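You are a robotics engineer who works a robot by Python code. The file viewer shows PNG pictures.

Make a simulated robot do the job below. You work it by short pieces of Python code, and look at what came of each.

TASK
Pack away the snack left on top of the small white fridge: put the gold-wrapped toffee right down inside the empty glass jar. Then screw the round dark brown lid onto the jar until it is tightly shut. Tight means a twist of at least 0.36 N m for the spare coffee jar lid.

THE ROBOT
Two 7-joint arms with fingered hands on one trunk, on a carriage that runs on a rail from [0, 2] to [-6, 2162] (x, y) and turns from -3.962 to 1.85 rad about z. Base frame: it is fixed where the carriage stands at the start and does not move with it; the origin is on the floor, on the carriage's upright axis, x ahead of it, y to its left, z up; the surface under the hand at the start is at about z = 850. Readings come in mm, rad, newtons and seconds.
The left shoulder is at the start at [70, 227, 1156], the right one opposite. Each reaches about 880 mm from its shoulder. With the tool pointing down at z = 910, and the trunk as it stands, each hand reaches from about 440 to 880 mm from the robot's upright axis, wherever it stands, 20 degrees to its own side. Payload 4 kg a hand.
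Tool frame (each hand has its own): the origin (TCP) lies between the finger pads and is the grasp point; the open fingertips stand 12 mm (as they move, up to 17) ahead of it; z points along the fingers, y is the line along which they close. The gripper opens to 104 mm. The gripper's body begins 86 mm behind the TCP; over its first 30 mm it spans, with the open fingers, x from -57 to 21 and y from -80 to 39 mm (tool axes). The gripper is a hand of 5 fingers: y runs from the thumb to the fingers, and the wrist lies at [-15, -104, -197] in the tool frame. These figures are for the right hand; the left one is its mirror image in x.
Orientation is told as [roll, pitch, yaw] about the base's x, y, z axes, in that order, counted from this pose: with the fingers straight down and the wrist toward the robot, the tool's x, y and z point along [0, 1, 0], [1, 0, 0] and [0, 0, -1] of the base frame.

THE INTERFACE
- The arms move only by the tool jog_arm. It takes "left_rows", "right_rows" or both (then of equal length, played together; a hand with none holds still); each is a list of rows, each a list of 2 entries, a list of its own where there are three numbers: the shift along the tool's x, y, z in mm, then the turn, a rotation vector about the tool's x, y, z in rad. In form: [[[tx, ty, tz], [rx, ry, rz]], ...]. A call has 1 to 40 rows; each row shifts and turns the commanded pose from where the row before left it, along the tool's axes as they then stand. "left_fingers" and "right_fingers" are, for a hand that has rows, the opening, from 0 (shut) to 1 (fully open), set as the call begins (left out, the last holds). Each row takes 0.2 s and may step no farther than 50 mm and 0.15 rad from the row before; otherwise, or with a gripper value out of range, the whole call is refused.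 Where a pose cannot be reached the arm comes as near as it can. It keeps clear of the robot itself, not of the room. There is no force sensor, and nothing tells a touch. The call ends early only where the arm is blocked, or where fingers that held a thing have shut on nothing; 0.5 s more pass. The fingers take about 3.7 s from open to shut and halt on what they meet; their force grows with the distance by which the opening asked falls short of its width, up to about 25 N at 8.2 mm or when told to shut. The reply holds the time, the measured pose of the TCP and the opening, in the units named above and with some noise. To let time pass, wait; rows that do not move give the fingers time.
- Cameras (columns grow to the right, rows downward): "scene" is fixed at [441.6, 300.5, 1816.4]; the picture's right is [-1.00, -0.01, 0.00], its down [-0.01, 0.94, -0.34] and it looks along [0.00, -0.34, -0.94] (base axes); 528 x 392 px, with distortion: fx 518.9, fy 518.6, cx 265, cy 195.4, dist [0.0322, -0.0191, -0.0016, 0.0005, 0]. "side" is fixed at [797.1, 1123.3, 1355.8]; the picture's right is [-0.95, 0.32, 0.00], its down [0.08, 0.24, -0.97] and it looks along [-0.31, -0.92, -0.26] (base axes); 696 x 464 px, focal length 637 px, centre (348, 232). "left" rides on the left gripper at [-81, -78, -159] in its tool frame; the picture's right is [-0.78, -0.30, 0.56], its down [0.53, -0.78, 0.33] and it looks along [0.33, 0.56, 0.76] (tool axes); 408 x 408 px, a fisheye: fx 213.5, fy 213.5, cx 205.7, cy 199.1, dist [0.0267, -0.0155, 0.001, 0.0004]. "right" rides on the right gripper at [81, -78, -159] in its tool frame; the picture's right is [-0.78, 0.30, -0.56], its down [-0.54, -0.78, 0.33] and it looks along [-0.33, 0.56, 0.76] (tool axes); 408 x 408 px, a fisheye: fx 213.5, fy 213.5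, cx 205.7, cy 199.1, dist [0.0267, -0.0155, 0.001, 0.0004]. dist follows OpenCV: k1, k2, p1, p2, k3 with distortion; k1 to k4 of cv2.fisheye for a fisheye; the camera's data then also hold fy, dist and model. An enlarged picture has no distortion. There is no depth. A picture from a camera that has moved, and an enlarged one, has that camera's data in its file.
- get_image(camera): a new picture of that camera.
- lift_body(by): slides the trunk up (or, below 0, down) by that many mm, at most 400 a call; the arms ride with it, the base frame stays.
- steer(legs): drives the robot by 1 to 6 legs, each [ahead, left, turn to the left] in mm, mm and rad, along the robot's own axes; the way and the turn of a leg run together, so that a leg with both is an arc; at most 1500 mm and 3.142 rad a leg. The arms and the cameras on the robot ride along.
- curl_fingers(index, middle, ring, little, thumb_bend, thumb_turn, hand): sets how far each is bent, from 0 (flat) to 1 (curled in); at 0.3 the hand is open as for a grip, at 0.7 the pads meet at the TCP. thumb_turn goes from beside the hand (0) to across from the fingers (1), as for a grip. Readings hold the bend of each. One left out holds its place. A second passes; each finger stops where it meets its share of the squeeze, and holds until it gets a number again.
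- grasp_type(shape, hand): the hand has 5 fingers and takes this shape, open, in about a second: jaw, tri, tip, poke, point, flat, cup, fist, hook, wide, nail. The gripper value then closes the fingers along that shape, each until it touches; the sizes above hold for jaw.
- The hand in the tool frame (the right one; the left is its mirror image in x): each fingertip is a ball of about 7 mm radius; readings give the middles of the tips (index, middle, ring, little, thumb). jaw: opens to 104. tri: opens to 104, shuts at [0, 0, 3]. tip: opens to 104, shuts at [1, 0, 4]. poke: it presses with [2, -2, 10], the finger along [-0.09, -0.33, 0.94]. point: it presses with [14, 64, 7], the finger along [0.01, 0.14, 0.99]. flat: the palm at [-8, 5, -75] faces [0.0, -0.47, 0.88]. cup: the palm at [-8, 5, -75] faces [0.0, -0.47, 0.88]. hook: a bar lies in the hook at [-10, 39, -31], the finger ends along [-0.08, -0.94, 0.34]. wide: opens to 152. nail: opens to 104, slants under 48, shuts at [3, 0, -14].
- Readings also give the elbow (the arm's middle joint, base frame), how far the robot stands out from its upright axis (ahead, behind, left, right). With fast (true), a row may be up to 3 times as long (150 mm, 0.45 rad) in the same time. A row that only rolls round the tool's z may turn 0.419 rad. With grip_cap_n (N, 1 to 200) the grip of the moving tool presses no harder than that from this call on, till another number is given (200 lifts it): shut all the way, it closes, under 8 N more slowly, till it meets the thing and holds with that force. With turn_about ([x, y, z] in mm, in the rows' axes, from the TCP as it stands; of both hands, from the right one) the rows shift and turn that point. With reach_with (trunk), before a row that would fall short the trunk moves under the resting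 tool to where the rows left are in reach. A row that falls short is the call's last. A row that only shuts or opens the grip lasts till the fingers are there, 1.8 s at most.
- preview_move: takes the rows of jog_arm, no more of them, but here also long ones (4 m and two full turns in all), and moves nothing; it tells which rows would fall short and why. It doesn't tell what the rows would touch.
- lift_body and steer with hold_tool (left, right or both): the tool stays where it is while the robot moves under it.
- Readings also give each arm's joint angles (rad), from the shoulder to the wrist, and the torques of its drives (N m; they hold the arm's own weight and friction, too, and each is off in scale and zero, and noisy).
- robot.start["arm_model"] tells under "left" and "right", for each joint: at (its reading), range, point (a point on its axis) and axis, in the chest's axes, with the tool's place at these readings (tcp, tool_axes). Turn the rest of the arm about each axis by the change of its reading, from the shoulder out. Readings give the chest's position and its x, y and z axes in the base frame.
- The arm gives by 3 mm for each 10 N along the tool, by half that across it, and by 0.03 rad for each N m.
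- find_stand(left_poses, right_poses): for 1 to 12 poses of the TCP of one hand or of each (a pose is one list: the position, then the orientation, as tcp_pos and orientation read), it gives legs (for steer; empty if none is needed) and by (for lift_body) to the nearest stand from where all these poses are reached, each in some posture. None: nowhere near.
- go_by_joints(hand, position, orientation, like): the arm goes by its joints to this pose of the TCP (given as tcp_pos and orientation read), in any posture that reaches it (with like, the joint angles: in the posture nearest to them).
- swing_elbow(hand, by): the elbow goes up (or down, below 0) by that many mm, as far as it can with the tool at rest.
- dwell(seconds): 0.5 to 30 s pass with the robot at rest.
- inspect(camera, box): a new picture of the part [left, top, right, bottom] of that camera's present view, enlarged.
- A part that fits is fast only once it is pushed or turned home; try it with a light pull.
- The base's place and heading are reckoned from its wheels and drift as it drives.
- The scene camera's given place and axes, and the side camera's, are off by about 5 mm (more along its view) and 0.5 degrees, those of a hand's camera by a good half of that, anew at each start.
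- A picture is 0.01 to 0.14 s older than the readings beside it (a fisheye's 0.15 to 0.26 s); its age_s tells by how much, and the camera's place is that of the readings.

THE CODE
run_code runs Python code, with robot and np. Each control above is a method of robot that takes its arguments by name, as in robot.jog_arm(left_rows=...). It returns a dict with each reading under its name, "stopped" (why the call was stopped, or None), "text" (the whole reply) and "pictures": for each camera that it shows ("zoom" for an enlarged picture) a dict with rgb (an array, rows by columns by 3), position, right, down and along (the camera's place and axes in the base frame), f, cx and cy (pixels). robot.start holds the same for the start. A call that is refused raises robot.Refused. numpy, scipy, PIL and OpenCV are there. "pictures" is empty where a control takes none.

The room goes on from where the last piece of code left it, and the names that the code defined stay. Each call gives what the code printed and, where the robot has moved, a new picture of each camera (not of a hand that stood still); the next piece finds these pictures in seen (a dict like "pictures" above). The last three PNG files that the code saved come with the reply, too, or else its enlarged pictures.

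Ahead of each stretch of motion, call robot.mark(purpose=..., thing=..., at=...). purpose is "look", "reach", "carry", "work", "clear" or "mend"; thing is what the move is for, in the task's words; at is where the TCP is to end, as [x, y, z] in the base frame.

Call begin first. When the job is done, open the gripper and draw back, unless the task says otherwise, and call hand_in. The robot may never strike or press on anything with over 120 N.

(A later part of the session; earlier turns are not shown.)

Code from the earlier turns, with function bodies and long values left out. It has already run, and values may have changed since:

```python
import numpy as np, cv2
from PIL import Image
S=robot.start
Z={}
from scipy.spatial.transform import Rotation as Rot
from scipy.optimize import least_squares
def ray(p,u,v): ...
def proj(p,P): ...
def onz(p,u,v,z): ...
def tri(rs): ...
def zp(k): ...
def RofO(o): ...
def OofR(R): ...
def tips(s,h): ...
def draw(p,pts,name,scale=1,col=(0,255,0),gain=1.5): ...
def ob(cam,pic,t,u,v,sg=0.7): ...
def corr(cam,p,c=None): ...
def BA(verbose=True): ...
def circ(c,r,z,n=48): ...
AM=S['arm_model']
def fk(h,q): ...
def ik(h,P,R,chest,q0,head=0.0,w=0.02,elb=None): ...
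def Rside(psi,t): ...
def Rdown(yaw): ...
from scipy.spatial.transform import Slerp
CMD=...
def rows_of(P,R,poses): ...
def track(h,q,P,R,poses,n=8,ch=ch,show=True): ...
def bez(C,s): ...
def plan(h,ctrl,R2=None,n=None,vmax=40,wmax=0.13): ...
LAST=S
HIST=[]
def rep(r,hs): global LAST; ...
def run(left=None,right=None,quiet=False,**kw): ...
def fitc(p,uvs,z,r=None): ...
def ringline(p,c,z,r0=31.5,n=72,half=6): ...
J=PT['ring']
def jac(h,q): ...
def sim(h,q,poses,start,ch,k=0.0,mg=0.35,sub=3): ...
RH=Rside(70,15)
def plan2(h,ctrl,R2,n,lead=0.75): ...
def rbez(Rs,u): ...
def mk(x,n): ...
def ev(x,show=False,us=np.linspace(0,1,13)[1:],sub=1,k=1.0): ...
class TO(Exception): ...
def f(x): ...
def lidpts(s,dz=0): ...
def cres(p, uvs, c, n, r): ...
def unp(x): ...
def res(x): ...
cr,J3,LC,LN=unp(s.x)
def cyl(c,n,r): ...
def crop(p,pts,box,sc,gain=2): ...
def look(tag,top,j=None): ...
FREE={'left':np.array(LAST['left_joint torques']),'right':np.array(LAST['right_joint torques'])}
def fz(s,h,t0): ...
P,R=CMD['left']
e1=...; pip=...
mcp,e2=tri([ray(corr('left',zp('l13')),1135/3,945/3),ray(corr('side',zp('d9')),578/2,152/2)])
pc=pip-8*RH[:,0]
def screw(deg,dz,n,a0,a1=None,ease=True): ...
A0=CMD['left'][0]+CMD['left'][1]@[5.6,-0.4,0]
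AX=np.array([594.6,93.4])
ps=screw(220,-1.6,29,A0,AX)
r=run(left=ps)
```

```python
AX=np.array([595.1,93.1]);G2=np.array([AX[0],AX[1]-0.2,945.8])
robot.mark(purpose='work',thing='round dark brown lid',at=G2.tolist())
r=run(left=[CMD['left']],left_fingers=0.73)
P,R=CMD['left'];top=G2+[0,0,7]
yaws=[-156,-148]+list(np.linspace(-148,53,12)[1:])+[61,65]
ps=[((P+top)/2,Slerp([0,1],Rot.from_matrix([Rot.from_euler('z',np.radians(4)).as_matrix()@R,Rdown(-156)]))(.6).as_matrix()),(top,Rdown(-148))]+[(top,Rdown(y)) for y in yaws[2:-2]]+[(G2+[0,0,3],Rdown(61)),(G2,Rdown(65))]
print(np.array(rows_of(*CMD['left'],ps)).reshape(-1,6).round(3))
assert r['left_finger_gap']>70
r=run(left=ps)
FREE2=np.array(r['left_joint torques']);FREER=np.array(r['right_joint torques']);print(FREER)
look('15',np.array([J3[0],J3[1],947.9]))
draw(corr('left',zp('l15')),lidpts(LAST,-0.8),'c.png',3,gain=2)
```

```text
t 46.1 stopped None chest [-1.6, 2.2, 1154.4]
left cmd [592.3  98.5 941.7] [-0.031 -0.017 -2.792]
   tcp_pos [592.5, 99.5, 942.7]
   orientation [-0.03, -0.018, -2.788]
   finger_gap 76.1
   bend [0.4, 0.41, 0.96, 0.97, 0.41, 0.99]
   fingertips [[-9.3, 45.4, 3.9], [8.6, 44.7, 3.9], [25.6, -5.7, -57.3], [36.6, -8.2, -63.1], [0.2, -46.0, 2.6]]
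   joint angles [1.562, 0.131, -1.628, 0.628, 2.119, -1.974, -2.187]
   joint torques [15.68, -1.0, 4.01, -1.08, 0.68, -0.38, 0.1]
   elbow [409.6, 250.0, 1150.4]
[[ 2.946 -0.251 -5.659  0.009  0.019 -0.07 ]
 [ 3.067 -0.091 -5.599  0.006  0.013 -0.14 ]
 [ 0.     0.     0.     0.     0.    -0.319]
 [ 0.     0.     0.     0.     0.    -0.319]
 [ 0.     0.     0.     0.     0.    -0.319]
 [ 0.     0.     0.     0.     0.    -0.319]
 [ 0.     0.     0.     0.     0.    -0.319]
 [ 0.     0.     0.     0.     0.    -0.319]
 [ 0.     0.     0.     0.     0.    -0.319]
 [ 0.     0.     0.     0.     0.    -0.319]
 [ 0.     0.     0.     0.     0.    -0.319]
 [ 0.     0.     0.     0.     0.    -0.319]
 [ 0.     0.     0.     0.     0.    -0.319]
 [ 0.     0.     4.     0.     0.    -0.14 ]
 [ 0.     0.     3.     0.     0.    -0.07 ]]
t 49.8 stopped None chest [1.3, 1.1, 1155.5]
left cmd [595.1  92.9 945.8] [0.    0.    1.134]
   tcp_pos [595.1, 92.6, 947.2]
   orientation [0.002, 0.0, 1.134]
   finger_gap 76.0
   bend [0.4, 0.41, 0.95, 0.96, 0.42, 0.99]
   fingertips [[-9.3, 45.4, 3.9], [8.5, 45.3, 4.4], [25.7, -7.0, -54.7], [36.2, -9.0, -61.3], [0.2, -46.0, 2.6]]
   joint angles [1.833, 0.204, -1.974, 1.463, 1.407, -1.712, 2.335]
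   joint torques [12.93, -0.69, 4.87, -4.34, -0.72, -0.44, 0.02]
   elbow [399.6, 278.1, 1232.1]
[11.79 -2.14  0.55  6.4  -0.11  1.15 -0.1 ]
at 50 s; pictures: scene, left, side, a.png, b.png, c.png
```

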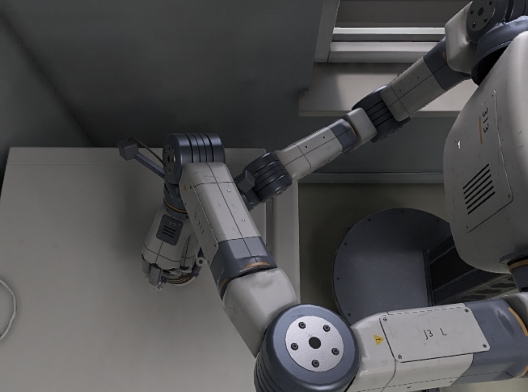

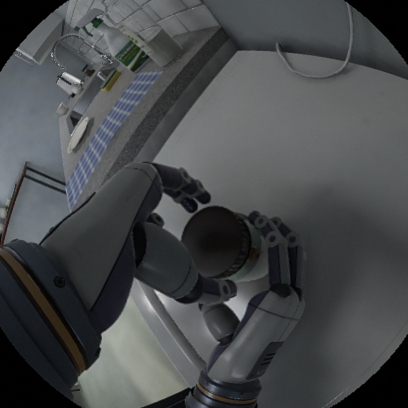

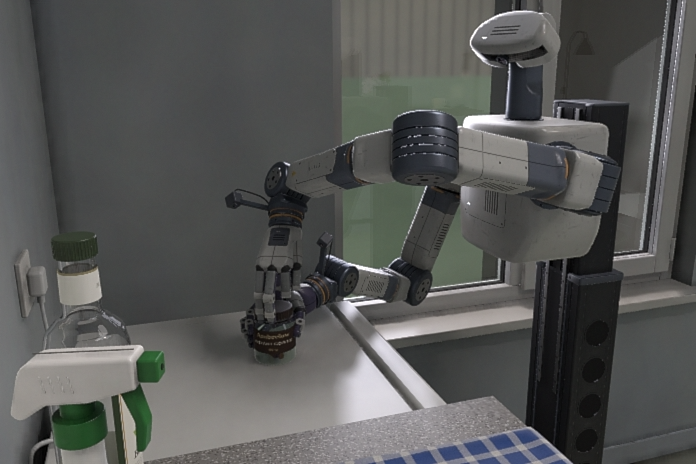

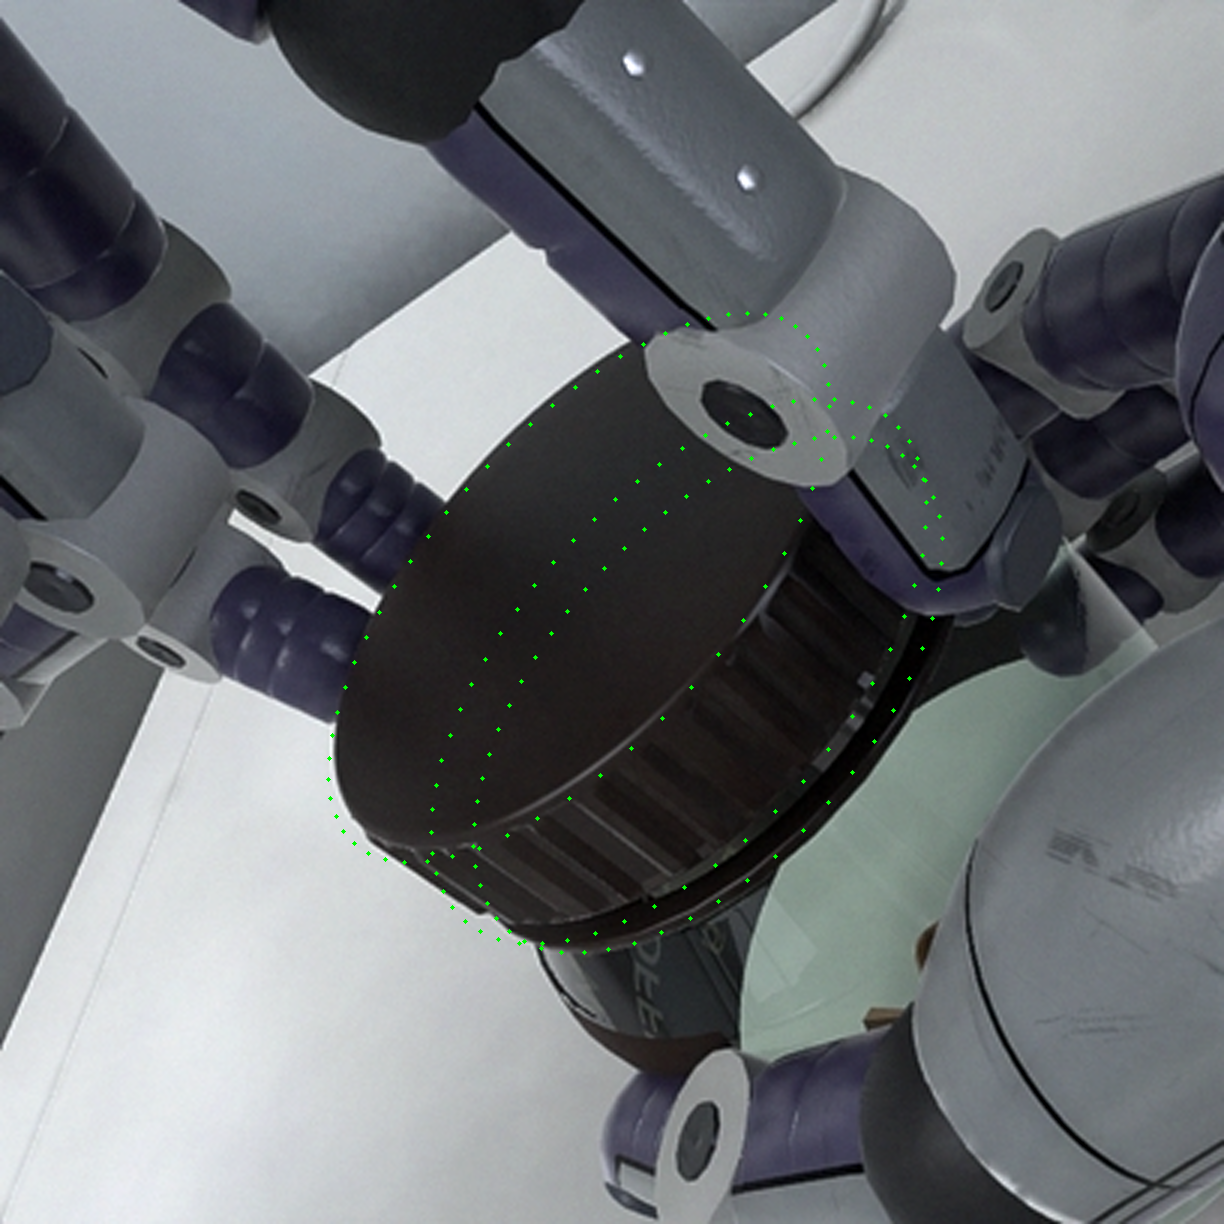

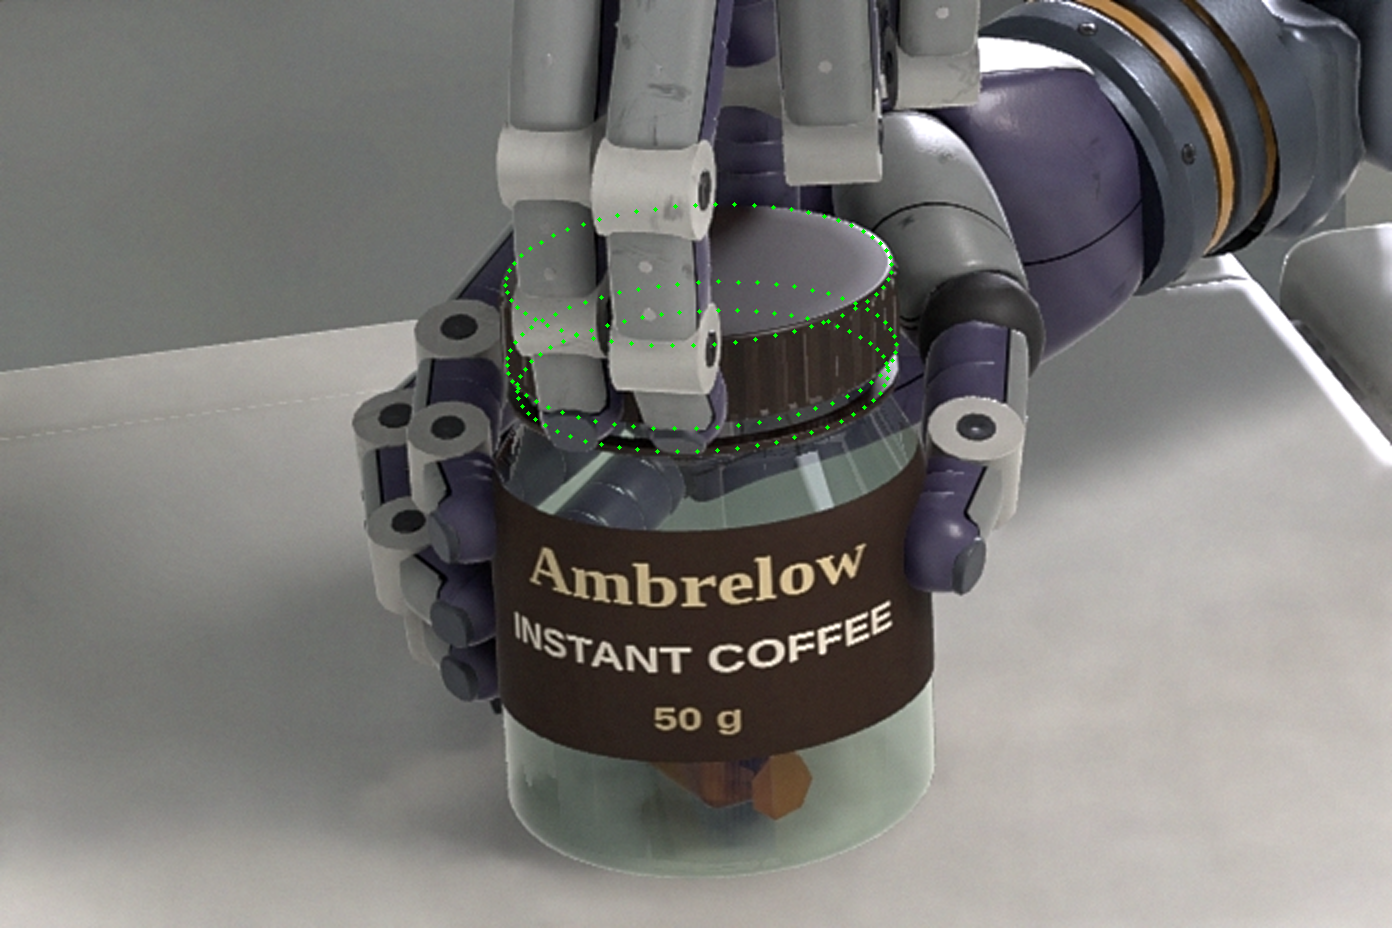

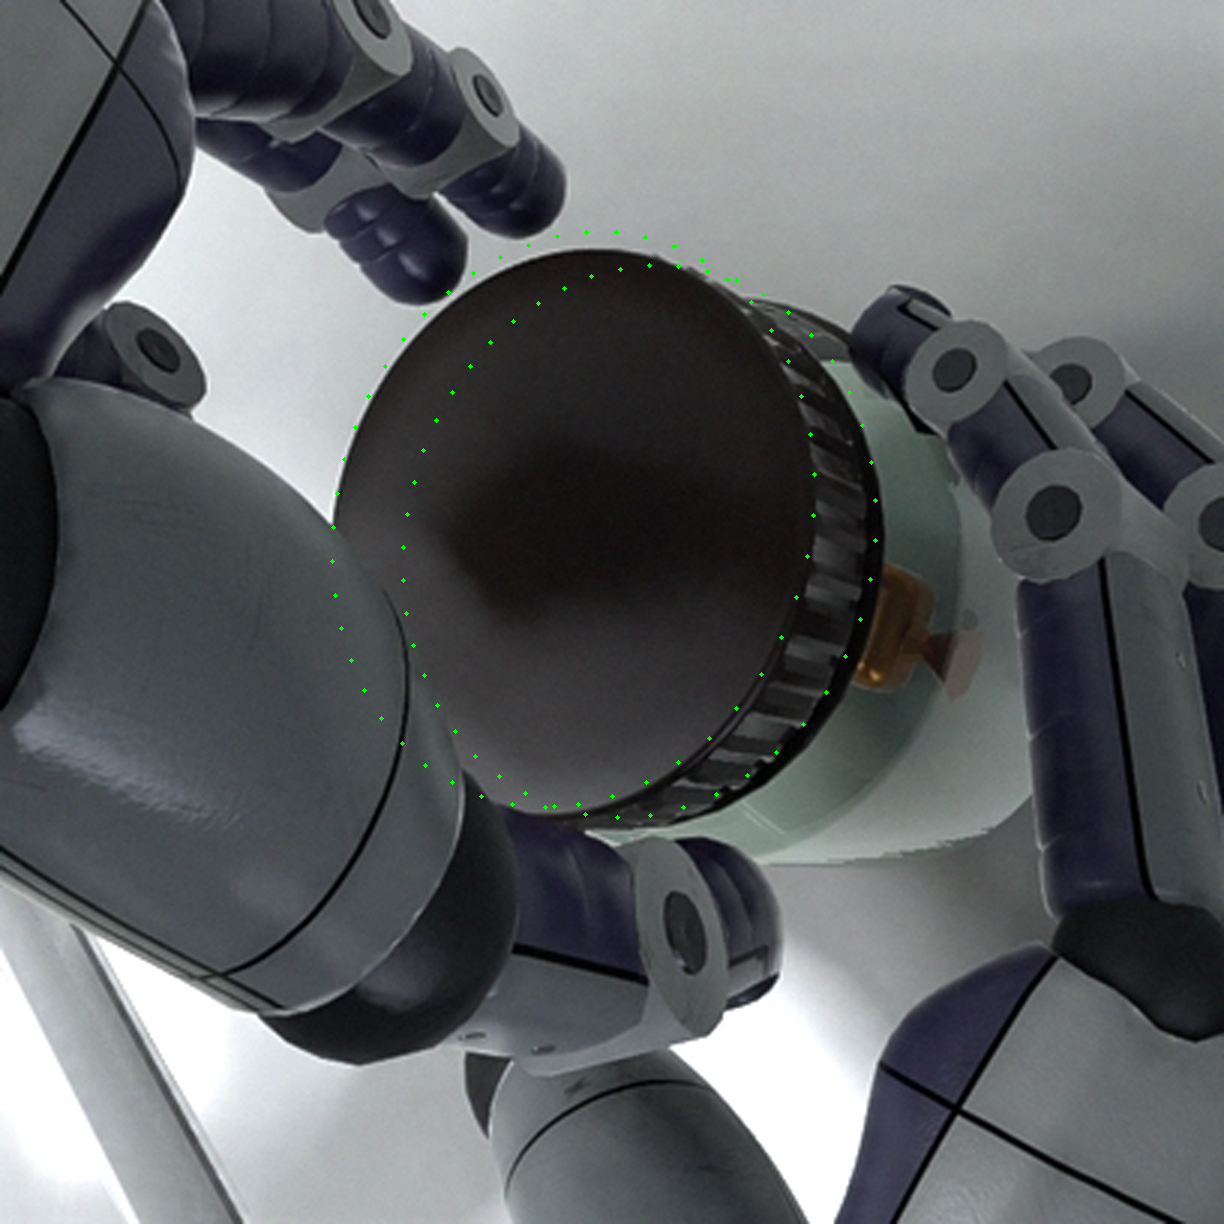

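```python
# gravity model of the left arm from the readings taken in free air
def regr(h,q):
    m=AM[h];T=np.eye(4);Ts=[];pts=[];ax=[]
    for i in range(7):
        p=np.array(m['point'][i]);a=np.array(m['axis'][i]);a/=np.linalg.norm(a)
        pts.append(T[:3,:3]@p+T[:3,3]);ax.append(T[:3,:3]@a)
        R=Rot.from_rotvec(a*(q[i]-m['at'][i])).as_matrix();M=np.eye(4);M[:3,:3]=R;M[:3,3]=p-R@p;T=T@M;Ts.append(T)
    P0=np.array(m['point']);TA=np.array(m['tool_axes']);hc=(P0[6]*2+np.array(m['tcp']))/3
    cols=[]
    def col(k,c):
        w=Ts[k][:3,:3]@c+Ts[k][:3,3];return np.array([np.cross(ax[i],w-pts[i])[2]*9.81e-3 if i<=k else 0 for i in range(7)])
    cols=[col(2,(P0[2]+P0[3])/2),col(4,(P0[4]+P0[5])/2),col(6,hc)]+[col(6,hc+10*TA[i])-col(6,hc) for i in range(3)]
    return np.hstack([np.array(cols).T,np.eye(7)])
SG=np.array([.3,.45,.25,.35,.08,.1,.05])
fr=[S]+[h for h in HIST if h['t']<37 or h['t'] in (46.1,49.8)]
A=np.vstack([regr('left',h['left_joint angles'])/SG[:,None] for h in fr]);b=np.concatenate([np.array(h['left_joint torques'])/SG for h in fr])
GP=np.linalg.solve(A.T@A+np.diag(1/np.r_[5,5,5,3,3,3,1,1,.5,.5,.15,.15,.15]**2),A.T@b);print(GP.round(2),((A@GP-b).reshape(-1,7)*SG).std(0).round(2))
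def wrench(s):
    q=np.array(s['left_joint angles']);d=np.array(s['left_joint torques'])-regr('left',q)@GP;Jm=jac('left',q)[3].T/SG[:,None]
    Hh=Jm.T@Jm+np.diag(1/np.array([6,6,10,.12,.12,2])**2);w=np.linalg.solve(Hh,Jm.T@(d/SG))
    return w.round(2),round(float(np.sqrt(np.linalg.inv(Hh)[5,5])),2)
for h in HIST[-5:]: print(h['t'],wrench(h))
r=run(left=[CMD['left']],left_fingers=0.0,grip_cap_n=200,quiet=True);print(r['left_finger_gap'],r['left_fingertips'],wrench(r))
Z['l16']=robot.inspect(camera='left',box=[145,175,285,315])
ps=screw(125,-1.6,17,CMD['left'][0],[594.8,92.9])
robot.mark(purpose='work',thing='round dark brown lid',at=ps[-1][0].tolist())
r=run(left=ps);print('wrench',wrench(r))
print('right',r['right_tcp_pos'],r['right_orientation'],r['right_joint torques'],r['right_fingertips'])
look('17',np.array([J3[0],J3[1],946.6]))
Image.fromarray(np.hstack([crop(zp(k),None,[60,0,360,330],2.5) for k in ('l16','l17')])).save('c.png')
```

```text
[ 2.31  0.59  1.45  1.15 -0.57 -0.64 -1.   -1.08 -0.52 -0.79 -0.21  0.03  0.11] [0.3  0.33 0.26 0.62 0.11 0.11 0.04]
37.9 (array([ 1.56, -1.32, -1.14,  0.01,  0.01,  0.06]), 0.09)
38.6 (array([ 1.87, -1.69, -5.63, -0.03,  0.08,  0.11]), 0.09)
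44.8 (array([-1.31,  0.89, -1.69,  0.02,  0.01, -0.07]), 0.08)
46.1 (array([-0.13, -0.64,  1.02, -0.1 ,  0.02,  0.09]), 0.08)
49.8 (array([ 1.38, -0.23, -0.18, -0.01,  0.2 ,  0.04]), 0.08)
t 51.5 stopped None chest [1.4, 1.4, 1155.5]
55.3 [[-9.0, 35.2, 3.3], [8.7, 35.1, 4.3], [24.9, -7.0, -61.4], [36.9, -8.6, -66.3], [-0.5, -37.8, 2.8]] (array([ 1.01, -0.28,  0.9 ,  0.03,  0.12,  0.08]), 0.08)
t 55.5 stopped None chest [1.3, 1.3, 1155.3]
left cmd [594.8  92.9 944.2] [ 0.     0.    -1.047]
   tcp_pos [601.9, 93.8, 948.2]
   orientation [0.016, -0.016, -1.038]
   finger_gap 30.7
   bend [0.5, 0.66, 1.0, 1.0, 0.6, 1.0]
   fingertips [[-9.3, 31.6, 5.8], [9.3, 14.7, 1.1], [24.7, -3.9, -65.6], [36.6, -6.3, -70.5], [9.6, -11.7, -0.9]]
   joint angles [1.772, 0.672, -1.894, 1.599, 1.847, -0.719, -0.22]
   joint torques [9.12, -3.7, 4.25, 7.0, 2.95, -1.65, 0.27]
   elbow [344.3, 423.5, 1204.0]
wrench (array([-21.12,  -0.64,   0.72,  -0.27,   0.04,  -0.53]), 0.1)
right [593.1, 101.4, 904.1] [1.317, -0.016, -0.355] [12.26, 0.41, 6.54, 2.02, -0.88, -0.25, 0.3] [[6.2, 28.6, 2.1], [-11.7, 33.5, 3.1], [-27.5, 36.0, -0.6], [-42.8, 37.7, -13.0], [-3.0, -40.2, 2.1]]
at 55 s; pictures: scene, right, left, side, a.png, b.png, c.png
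```

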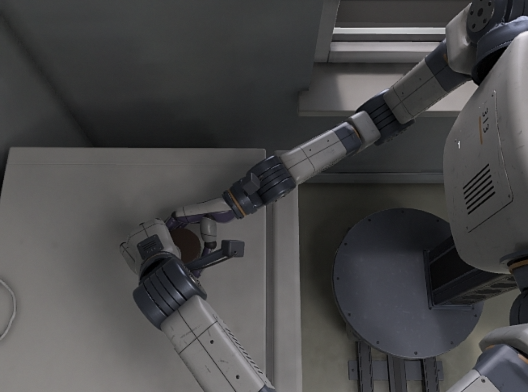

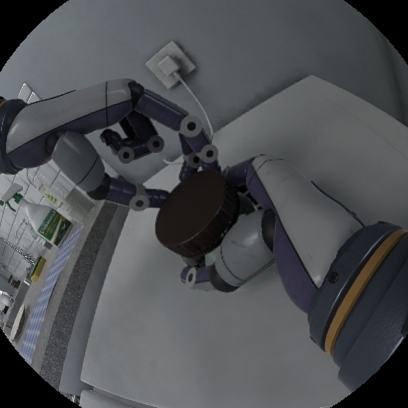

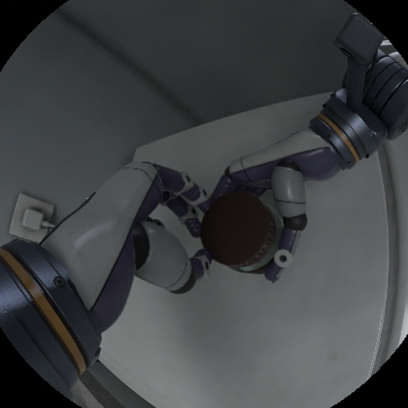

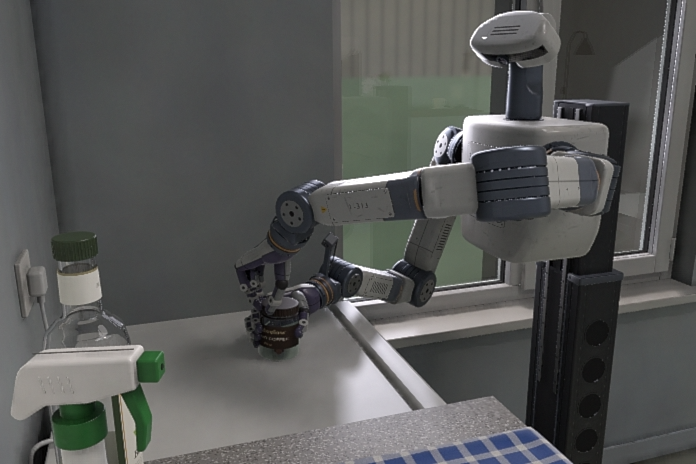

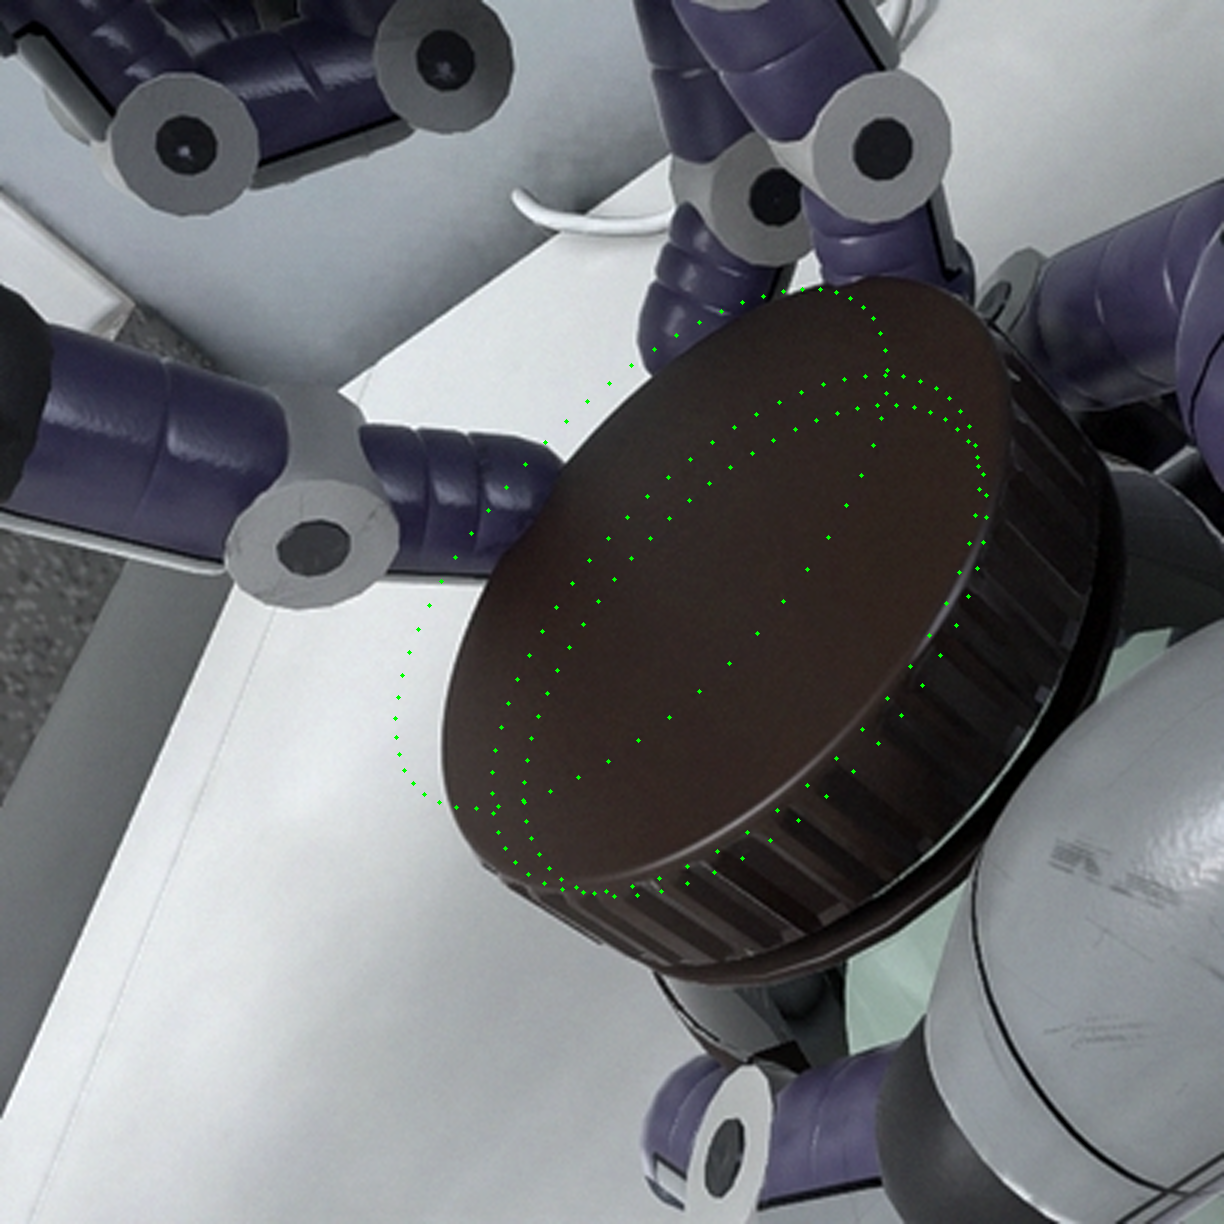

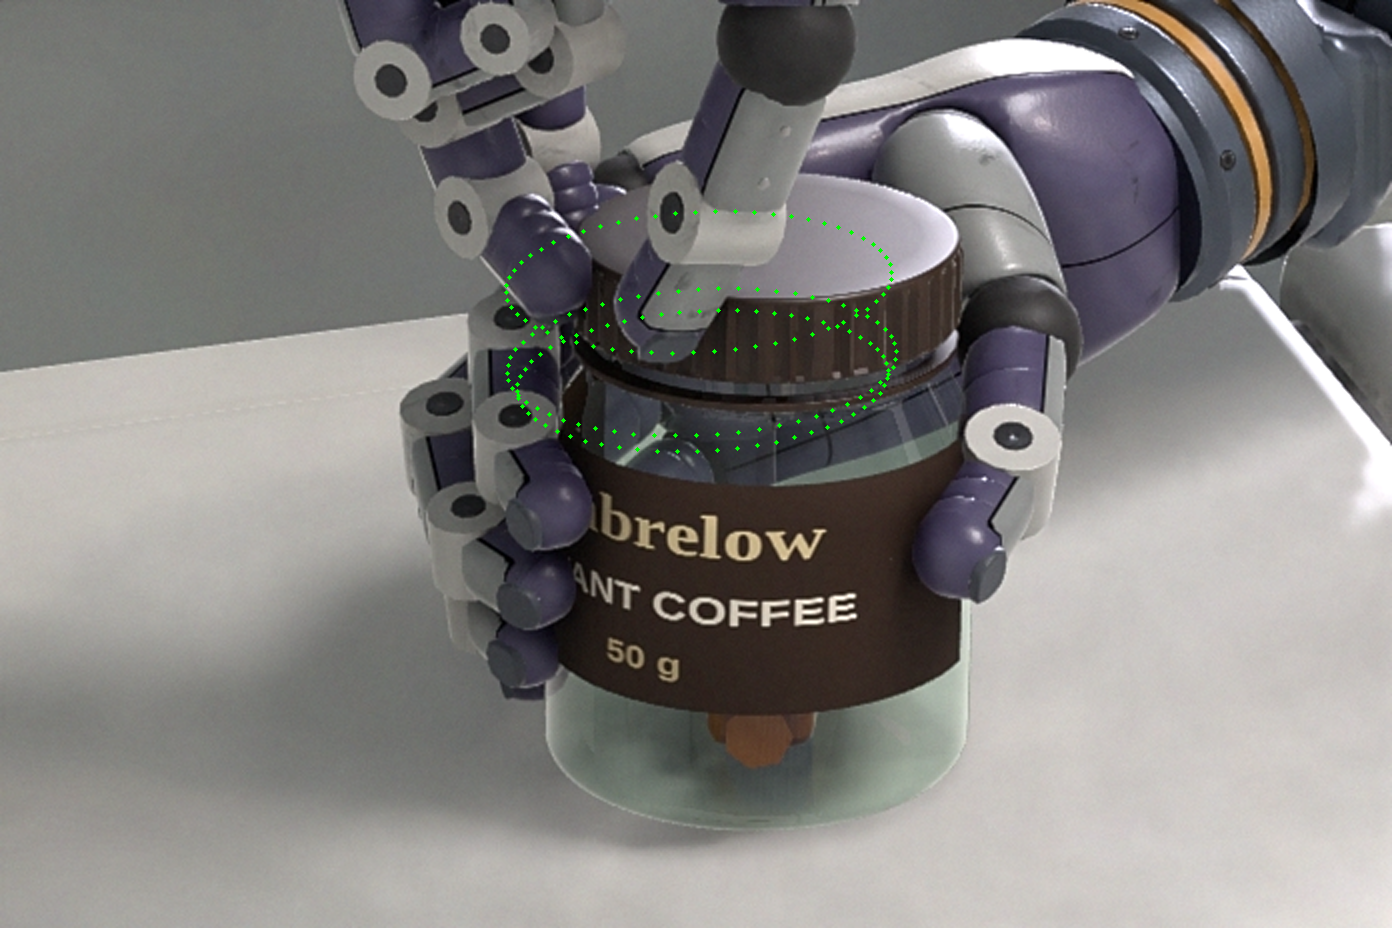

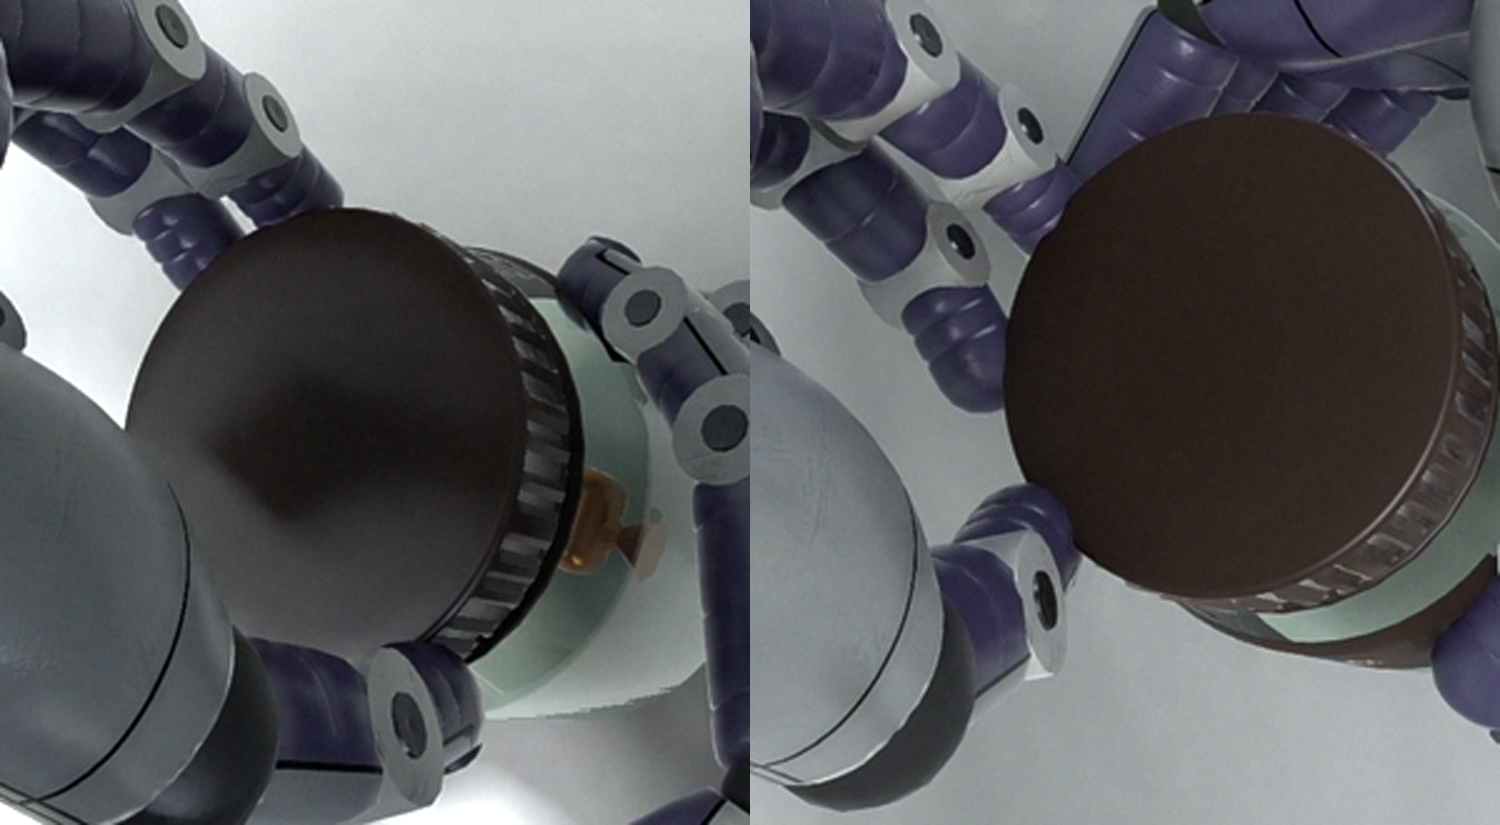

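```python
def fitjar(items,x0):
    def res(x):
        c=x[:3];n=np.array([x[3]/100,x[4]/100,1]);n/=np.linalg.norm(n);o=[]
        for p,uv,kind in items:
            d,r={'t':(0,32.5),'b':(14.5,32.9),'r':(x[5],31.4),'f':(x[5]+75.0,35.6)}[kind]
            o.append(cres(p,uv,c-d*n,n,r)/(.8 if kind=='f' else .5))
        o.append([(x[5]-19)/5])
        return np.concatenate(o)
    s=least_squares(res,x0);print(s.x.round(2),round(s.fun.std(),2));return s.x
pr=corr('right',zp('r17'));pd=corr('side',zp('d17'));pl=corr('left',zp('l17'))
A_=lambda l,k:np.array(l,float)/k
lt=(np.array([(1005,370),(1030,255),(1080,185),(1160,130),(1250,112),(1350,135),(1420,205),(1455,320),(1440,430),(1390,520),(1310,578),(1210,598),(1130,582)])-[750,0])/2.5+[60,0]
X=fitjar([(pr,A_([(442,740),(470,610),(565,462),(655,375),(780,298),(880,277),(970,303),(1010,400),(985,520),(915,645),(830,750),(720,835),(600,880),(510,872),(460,820)],3),'t'),
 (pd,A_([(580,235),(620,195),(810,175),(900,190),(958,238),(920,276),(840,297),(740,298)],2),'t'),(pl,lt,'t'),
 (pd,A_([(700,378),(780,383),(860,373),(930,348)],2),'b'),(pd,A_([(620,380),(700,400),(780,405),(860,396),(930,372)],2),'r'),
 (pd,A_([(560,770),(620,810),(740,830),(860,812),(940,772)],2),'f')],np.array([580,75,948,0,0,19.]))
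n=np.array([X[3]/100,X[4]/100,1]);n/=np.linalg.norm(n);bot=X[:3]-(X[5]+77.3)*n
print('tilt',np.degrees(np.arccos(n[2])),'bottom centre',bot,'lowest',bot[2]-35*np.hypot(*n[:2]))
w=wrench(LAST)[0];rr=(np.array(LAST['left_tcp_pos'])-X[:3])/1000;print('twist about jar axis',(w[3:]+np.cross(rr,w[:3]))@n)
print('lid in left tool',RofO(LAST['left_orientation']).T@(X[:3]-LAST['left_tcp_pos']))
print(tips(LAST,'left').round(),tips(LAST,'right').round())
```

```text
[579.7   80.59 948.51  -7.12  -0.98  19.11] 0.95
tilt 4.111262255013301 bottom centre [586.5455814   81.53280926 852.35069955] lowest 849.8414269368519
twist about jar axis -0.24626345816511158
lid in left tool [-25.82693412   0.10910559  -0.72175716]
[[ 610.   62.  943.]
 [ 617.   86.  947.]
 [ 620.  110. 1014.]
 [ 629.  118. 1019.]
 [ 604.  109.  949.]] [[621.  95. 910.]
 [625.  90. 893.]
 [625.  82. 878.]
 [621.  66. 867.]
 [556. 117. 900.]]
at 55 s; pictures: none, as the robot has not moved
```

```python
P,R=CMD['left']
ps=[(P+[3,1.5,1.5],R),(P+[8,4,4],R),(P+[11,5.5,8],R),(P+[11,5.5,15],Rdown(-58)),(P+[9,3,21],Rdown(-53))]
end=np.array([589,83,968.]);a=ps[-1][0]
for u in np.cumsum([1,1,1,1,1,1,1,1,.7,.35])/9.05: ps.append((a+(end-a)*u,Rdown(-53+73*u)))
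robot.mark(purpose='mend',thing='round dark brown lid',at=end.tolist())
r=run(left=ps,left_fingers=0.76);print('wrench',wrench(r))
print('right',r['right_tcp_pos'],r['right_orientation'],r['right_joint torques'],r['right_fingertips'])
look('18',np.array([586.5,81.5,947.5]),np.array([586.5,81.5,928.4]))
```

```text
t 58.9 stopped None chest [1.0, 1.4, 1156.0]
left cmd [589.  83. 968.] [0.    0.    0.349]
   tcp_pos [588.2, 83.0, 968.8]
   orientation [-0.002, -0.004, 0.349]
   finger_gap 79.2
   bend [0.39, 0.39, 0.95, 0.97, 0.39, 0.98]
   fingertips [[-9.4, 47.6, 4.4], [8.9, 47.0, 4.2], [25.6, -7.5, -55.9], [37.5, -8.2, -62.4], [0.2, -49.0, 2.6]]
   joint angles [2.004, 0.375, -2.082, 1.78, 1.234, -1.264, 1.827]
   joint torques [12.61, -0.78, 5.23, -4.03, -0.82, -0.24, 0.0]
   elbow [364.5, 335.4, 1284.1]
wrench (array([-0.06,  0.35,  1.11, -0.01,  0.14, -0.04]), 0.08)
right [597.9, 97.8, 902.6] [1.307, 0.006, -0.35] [10.38, -1.01, 0.6, 5.5, -0.22, 0.67, -0.15] [[6.0, 31.0, 2.4], [-10.7, 34.2, 3.5], [-26.7, 36.1, -0.6], [-42.6, 39.9, -13.1], [-1.5, -37.9, 2.0]]
at 59 s; pictures: scene, right, left, side, a.png, b.png, c.png
```

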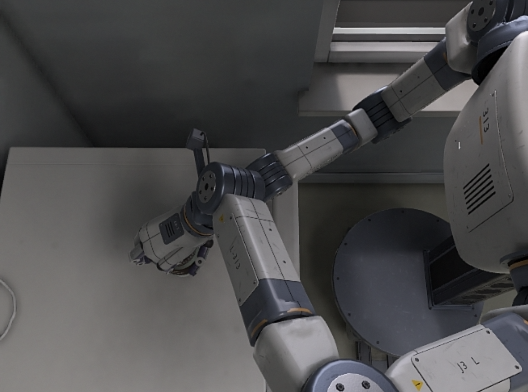

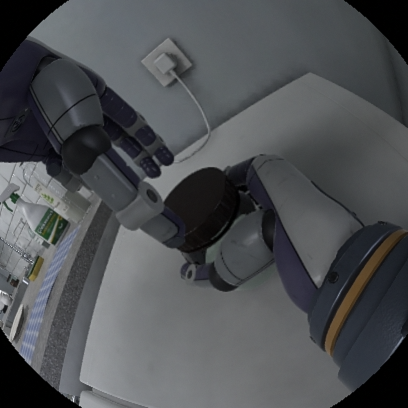

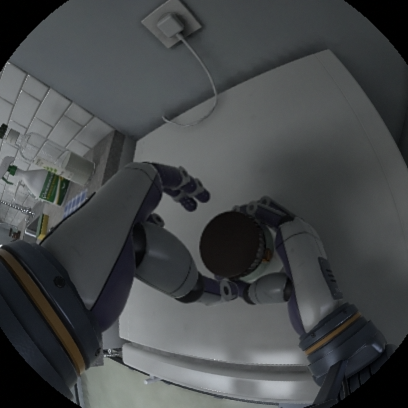

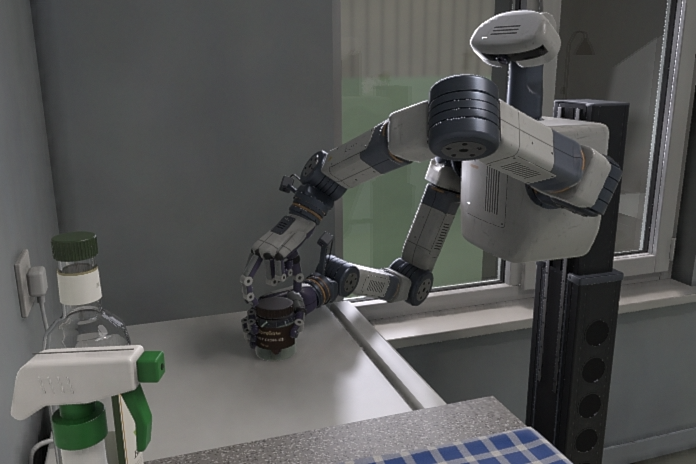

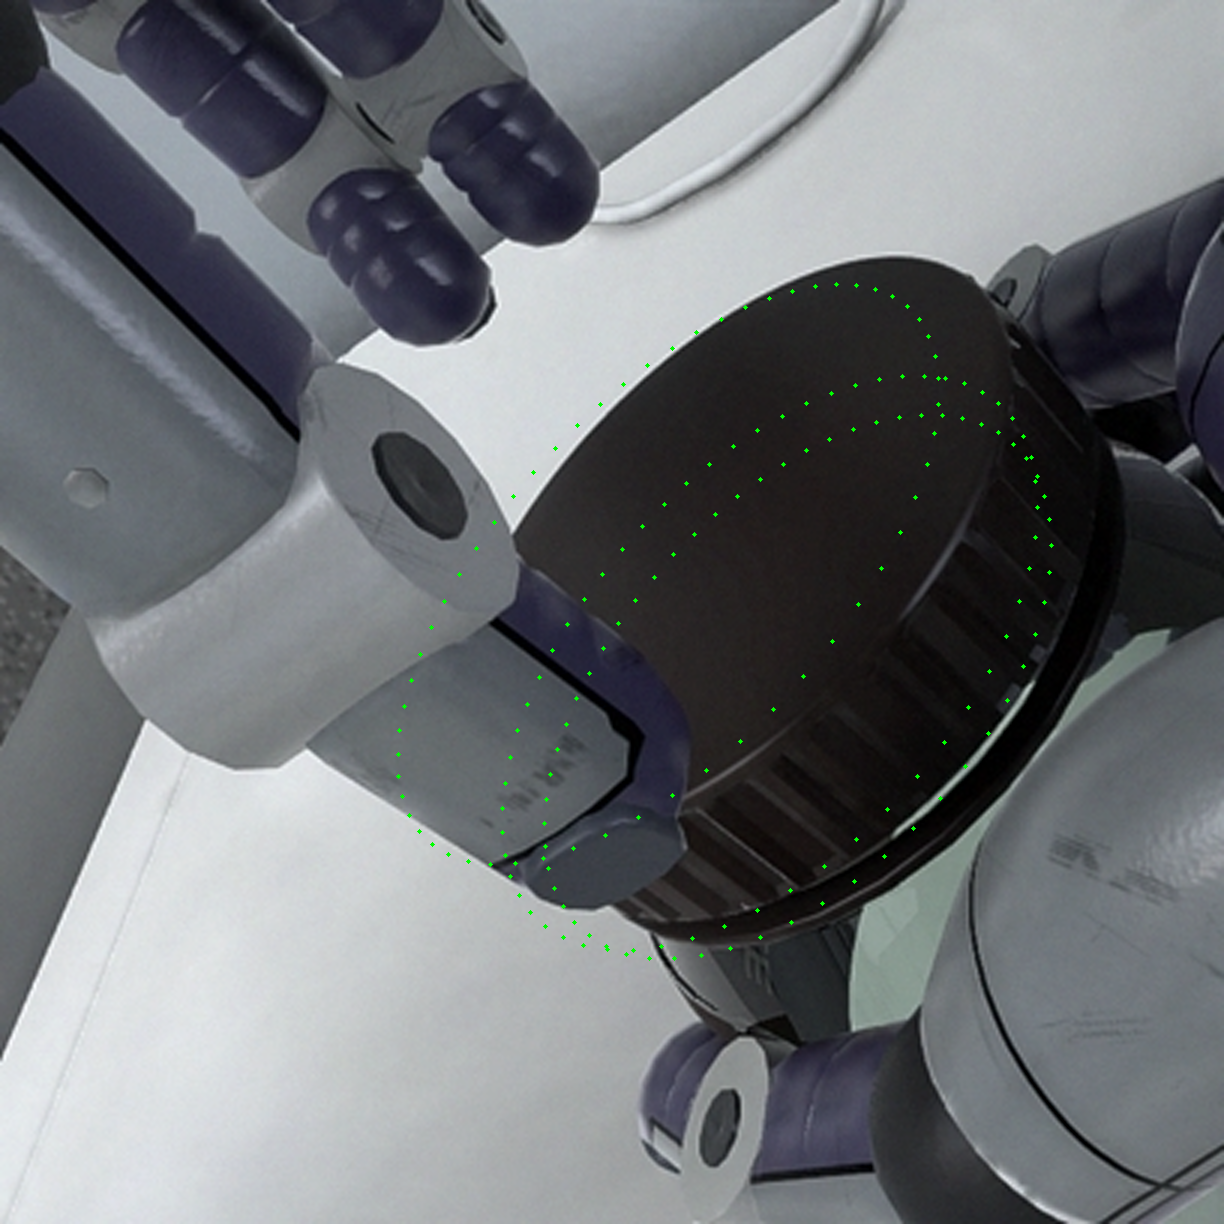

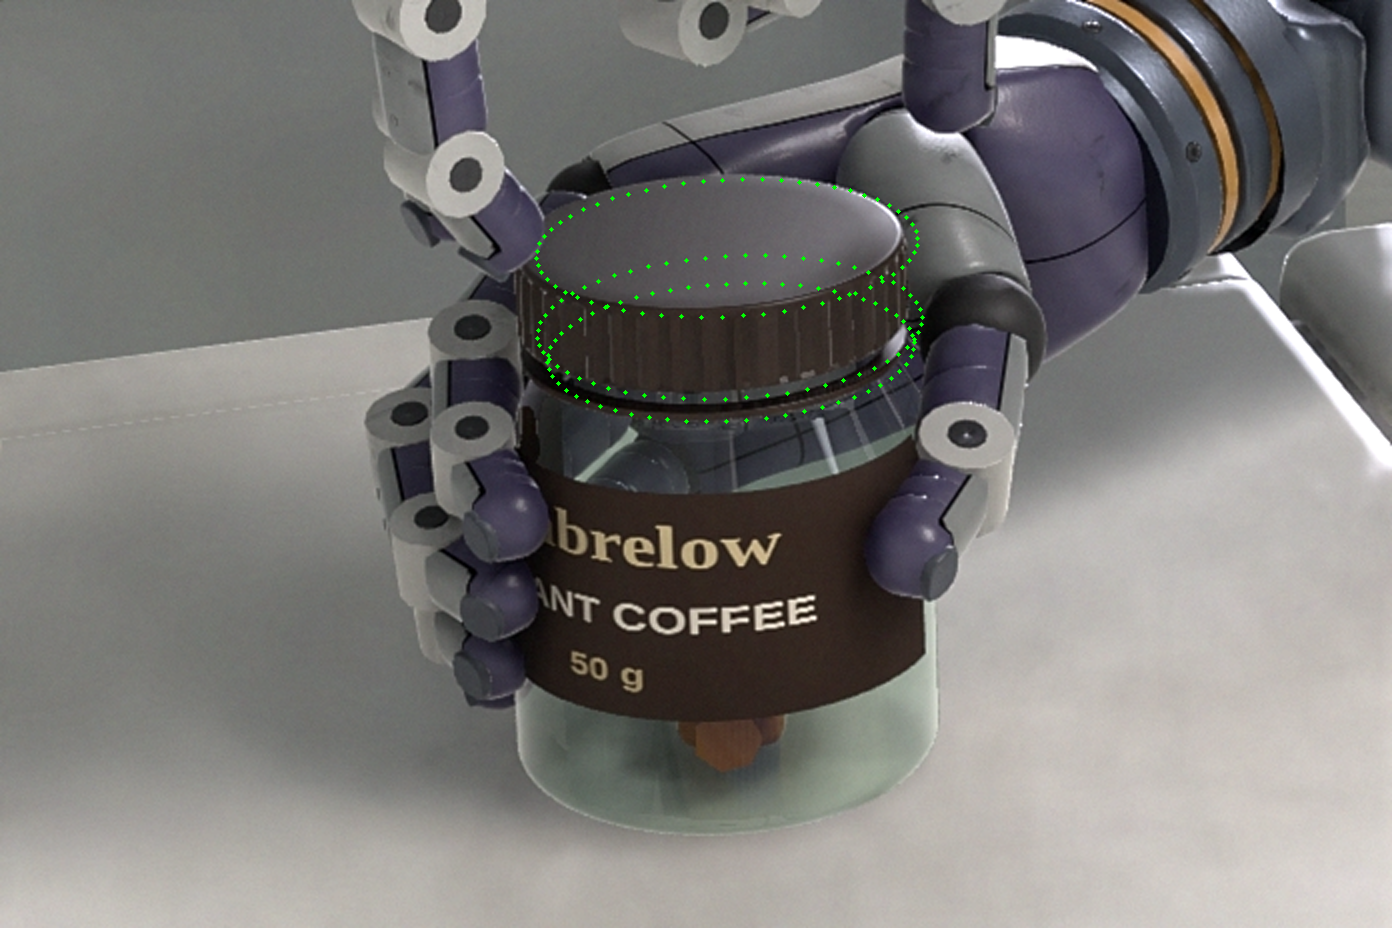

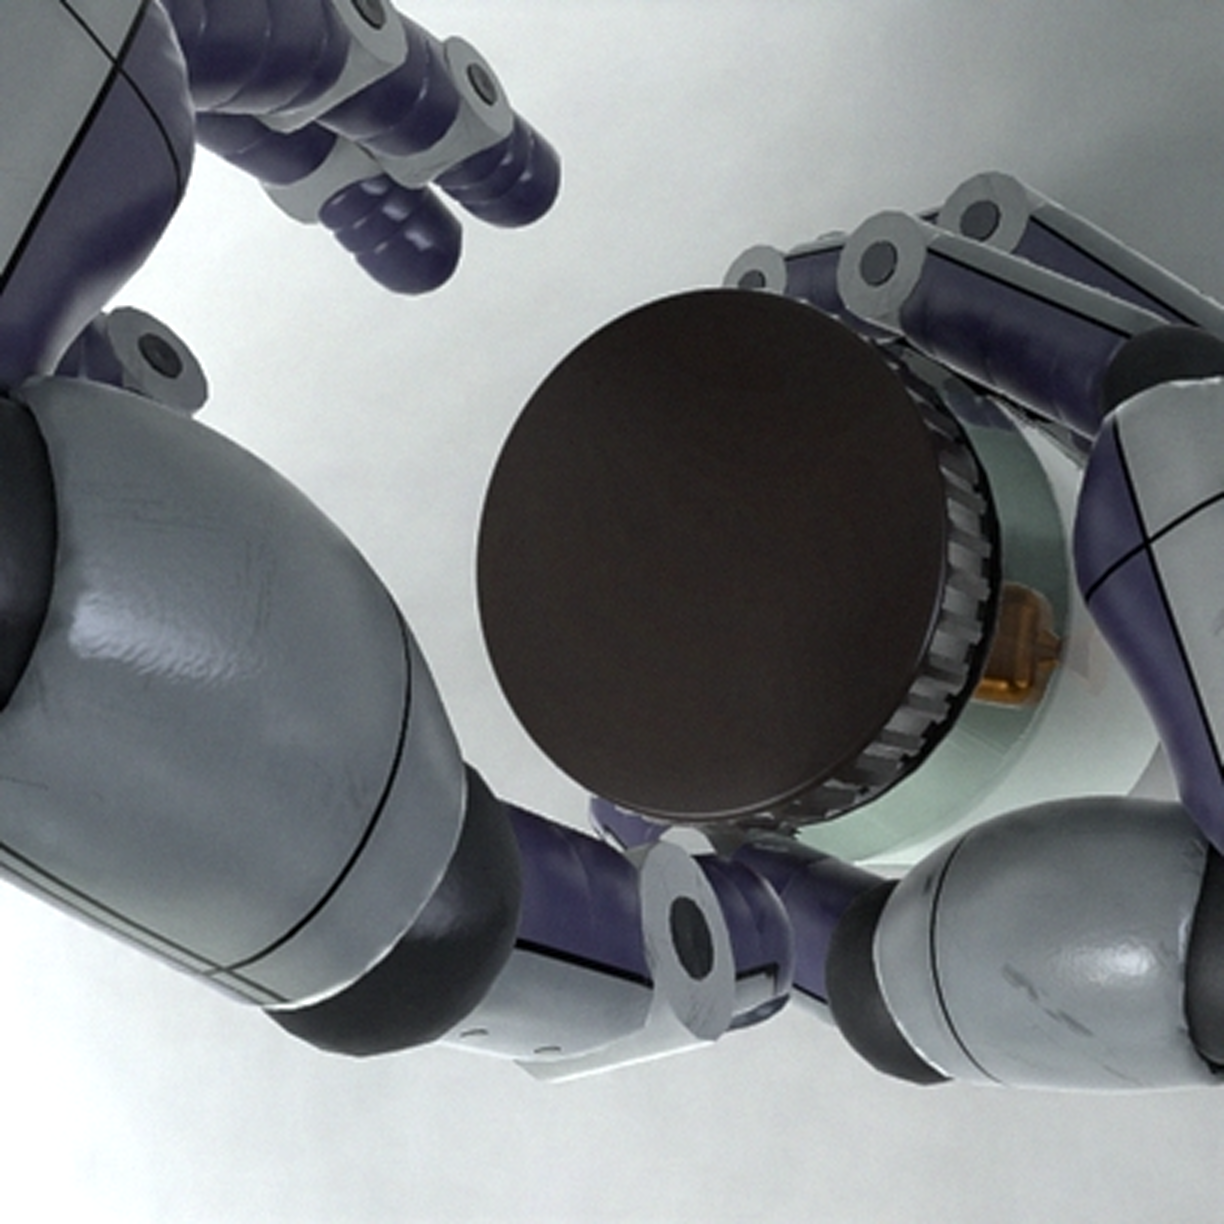

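```python
pr=corr('right',zp('r18'));pd=corr('side',zp('d18'));pl=corr('left',zp('l18'))
X=fitjar([(pr,A_([(515,535),(590,432),(700,337),(800,277),(890,256),(965,277),(1003,350),(990,470),(935,580),(850,692),(770,765),(700,803)],3),'t'),
 (pd,A_([(580,207),(650,183),(740,174),(830,184),(890,212),(903,238),(870,274),(790,299),(700,307),(600,298),(540,275)],2),'t'),
 (pl,A_([(477,570),(495,455),(555,360),(630,308),(720,288),(810,308),(885,365),(935,460),(945,560),(925,660),(870,748),(790,803),(700,819),(600,795),(525,725),(488,650)],3),'t'),
 (pd,A_([(560,372),(630,388),(720,392),(800,382),(870,357)],2),'b'),(pd,A_([(560,388),(630,408),(720,414),(800,405),(870,380)],2),'r'),
 (pd,A_([(525,775),(590,815),(720,835),(840,812),(915,775)],2),'f')],np.array([588,77,948,0,0,19.]))
n=np.array([X[3]/100,X[4]/100,1]);n/=np.linalg.norm(n);bot=X[:3]-(X[5]+77.3)*n
print('tilt',np.degrees(np.arccos(n[2])),'bottom centre',bot)
def az(p,u,v,c,r=37.2):
    o,d=ray(p,u,v);a=d[:2]@d[:2];b=2*d[:2]@(o[:2]-c[:2]);cc=(o[:2]-c[:2])@(o[:2]-c[:2])-r*r;t=(-b-np.sqrt(b*b-4*a*cc))/2/a;q=o+t*d
    return np.degrees(np.arctan2(q[1]-c[1],q[0]-c[0]))
az0=az(corr('side',zp('d5')),710/2,681/2,J);print('turned',az(pd,632/2,677/2,(X[:3]+2*bot)/3)-az0)
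```

```text
[587.97  76.22 946.39  -1.75  -1.68  19.04] 1.06
tilt 1.3898961640563743 bottom centre [589.65522167  77.83412303 850.07788887]
turned -26.762138743514882
at 59 s; pictures: none, as the robot has not moved
```

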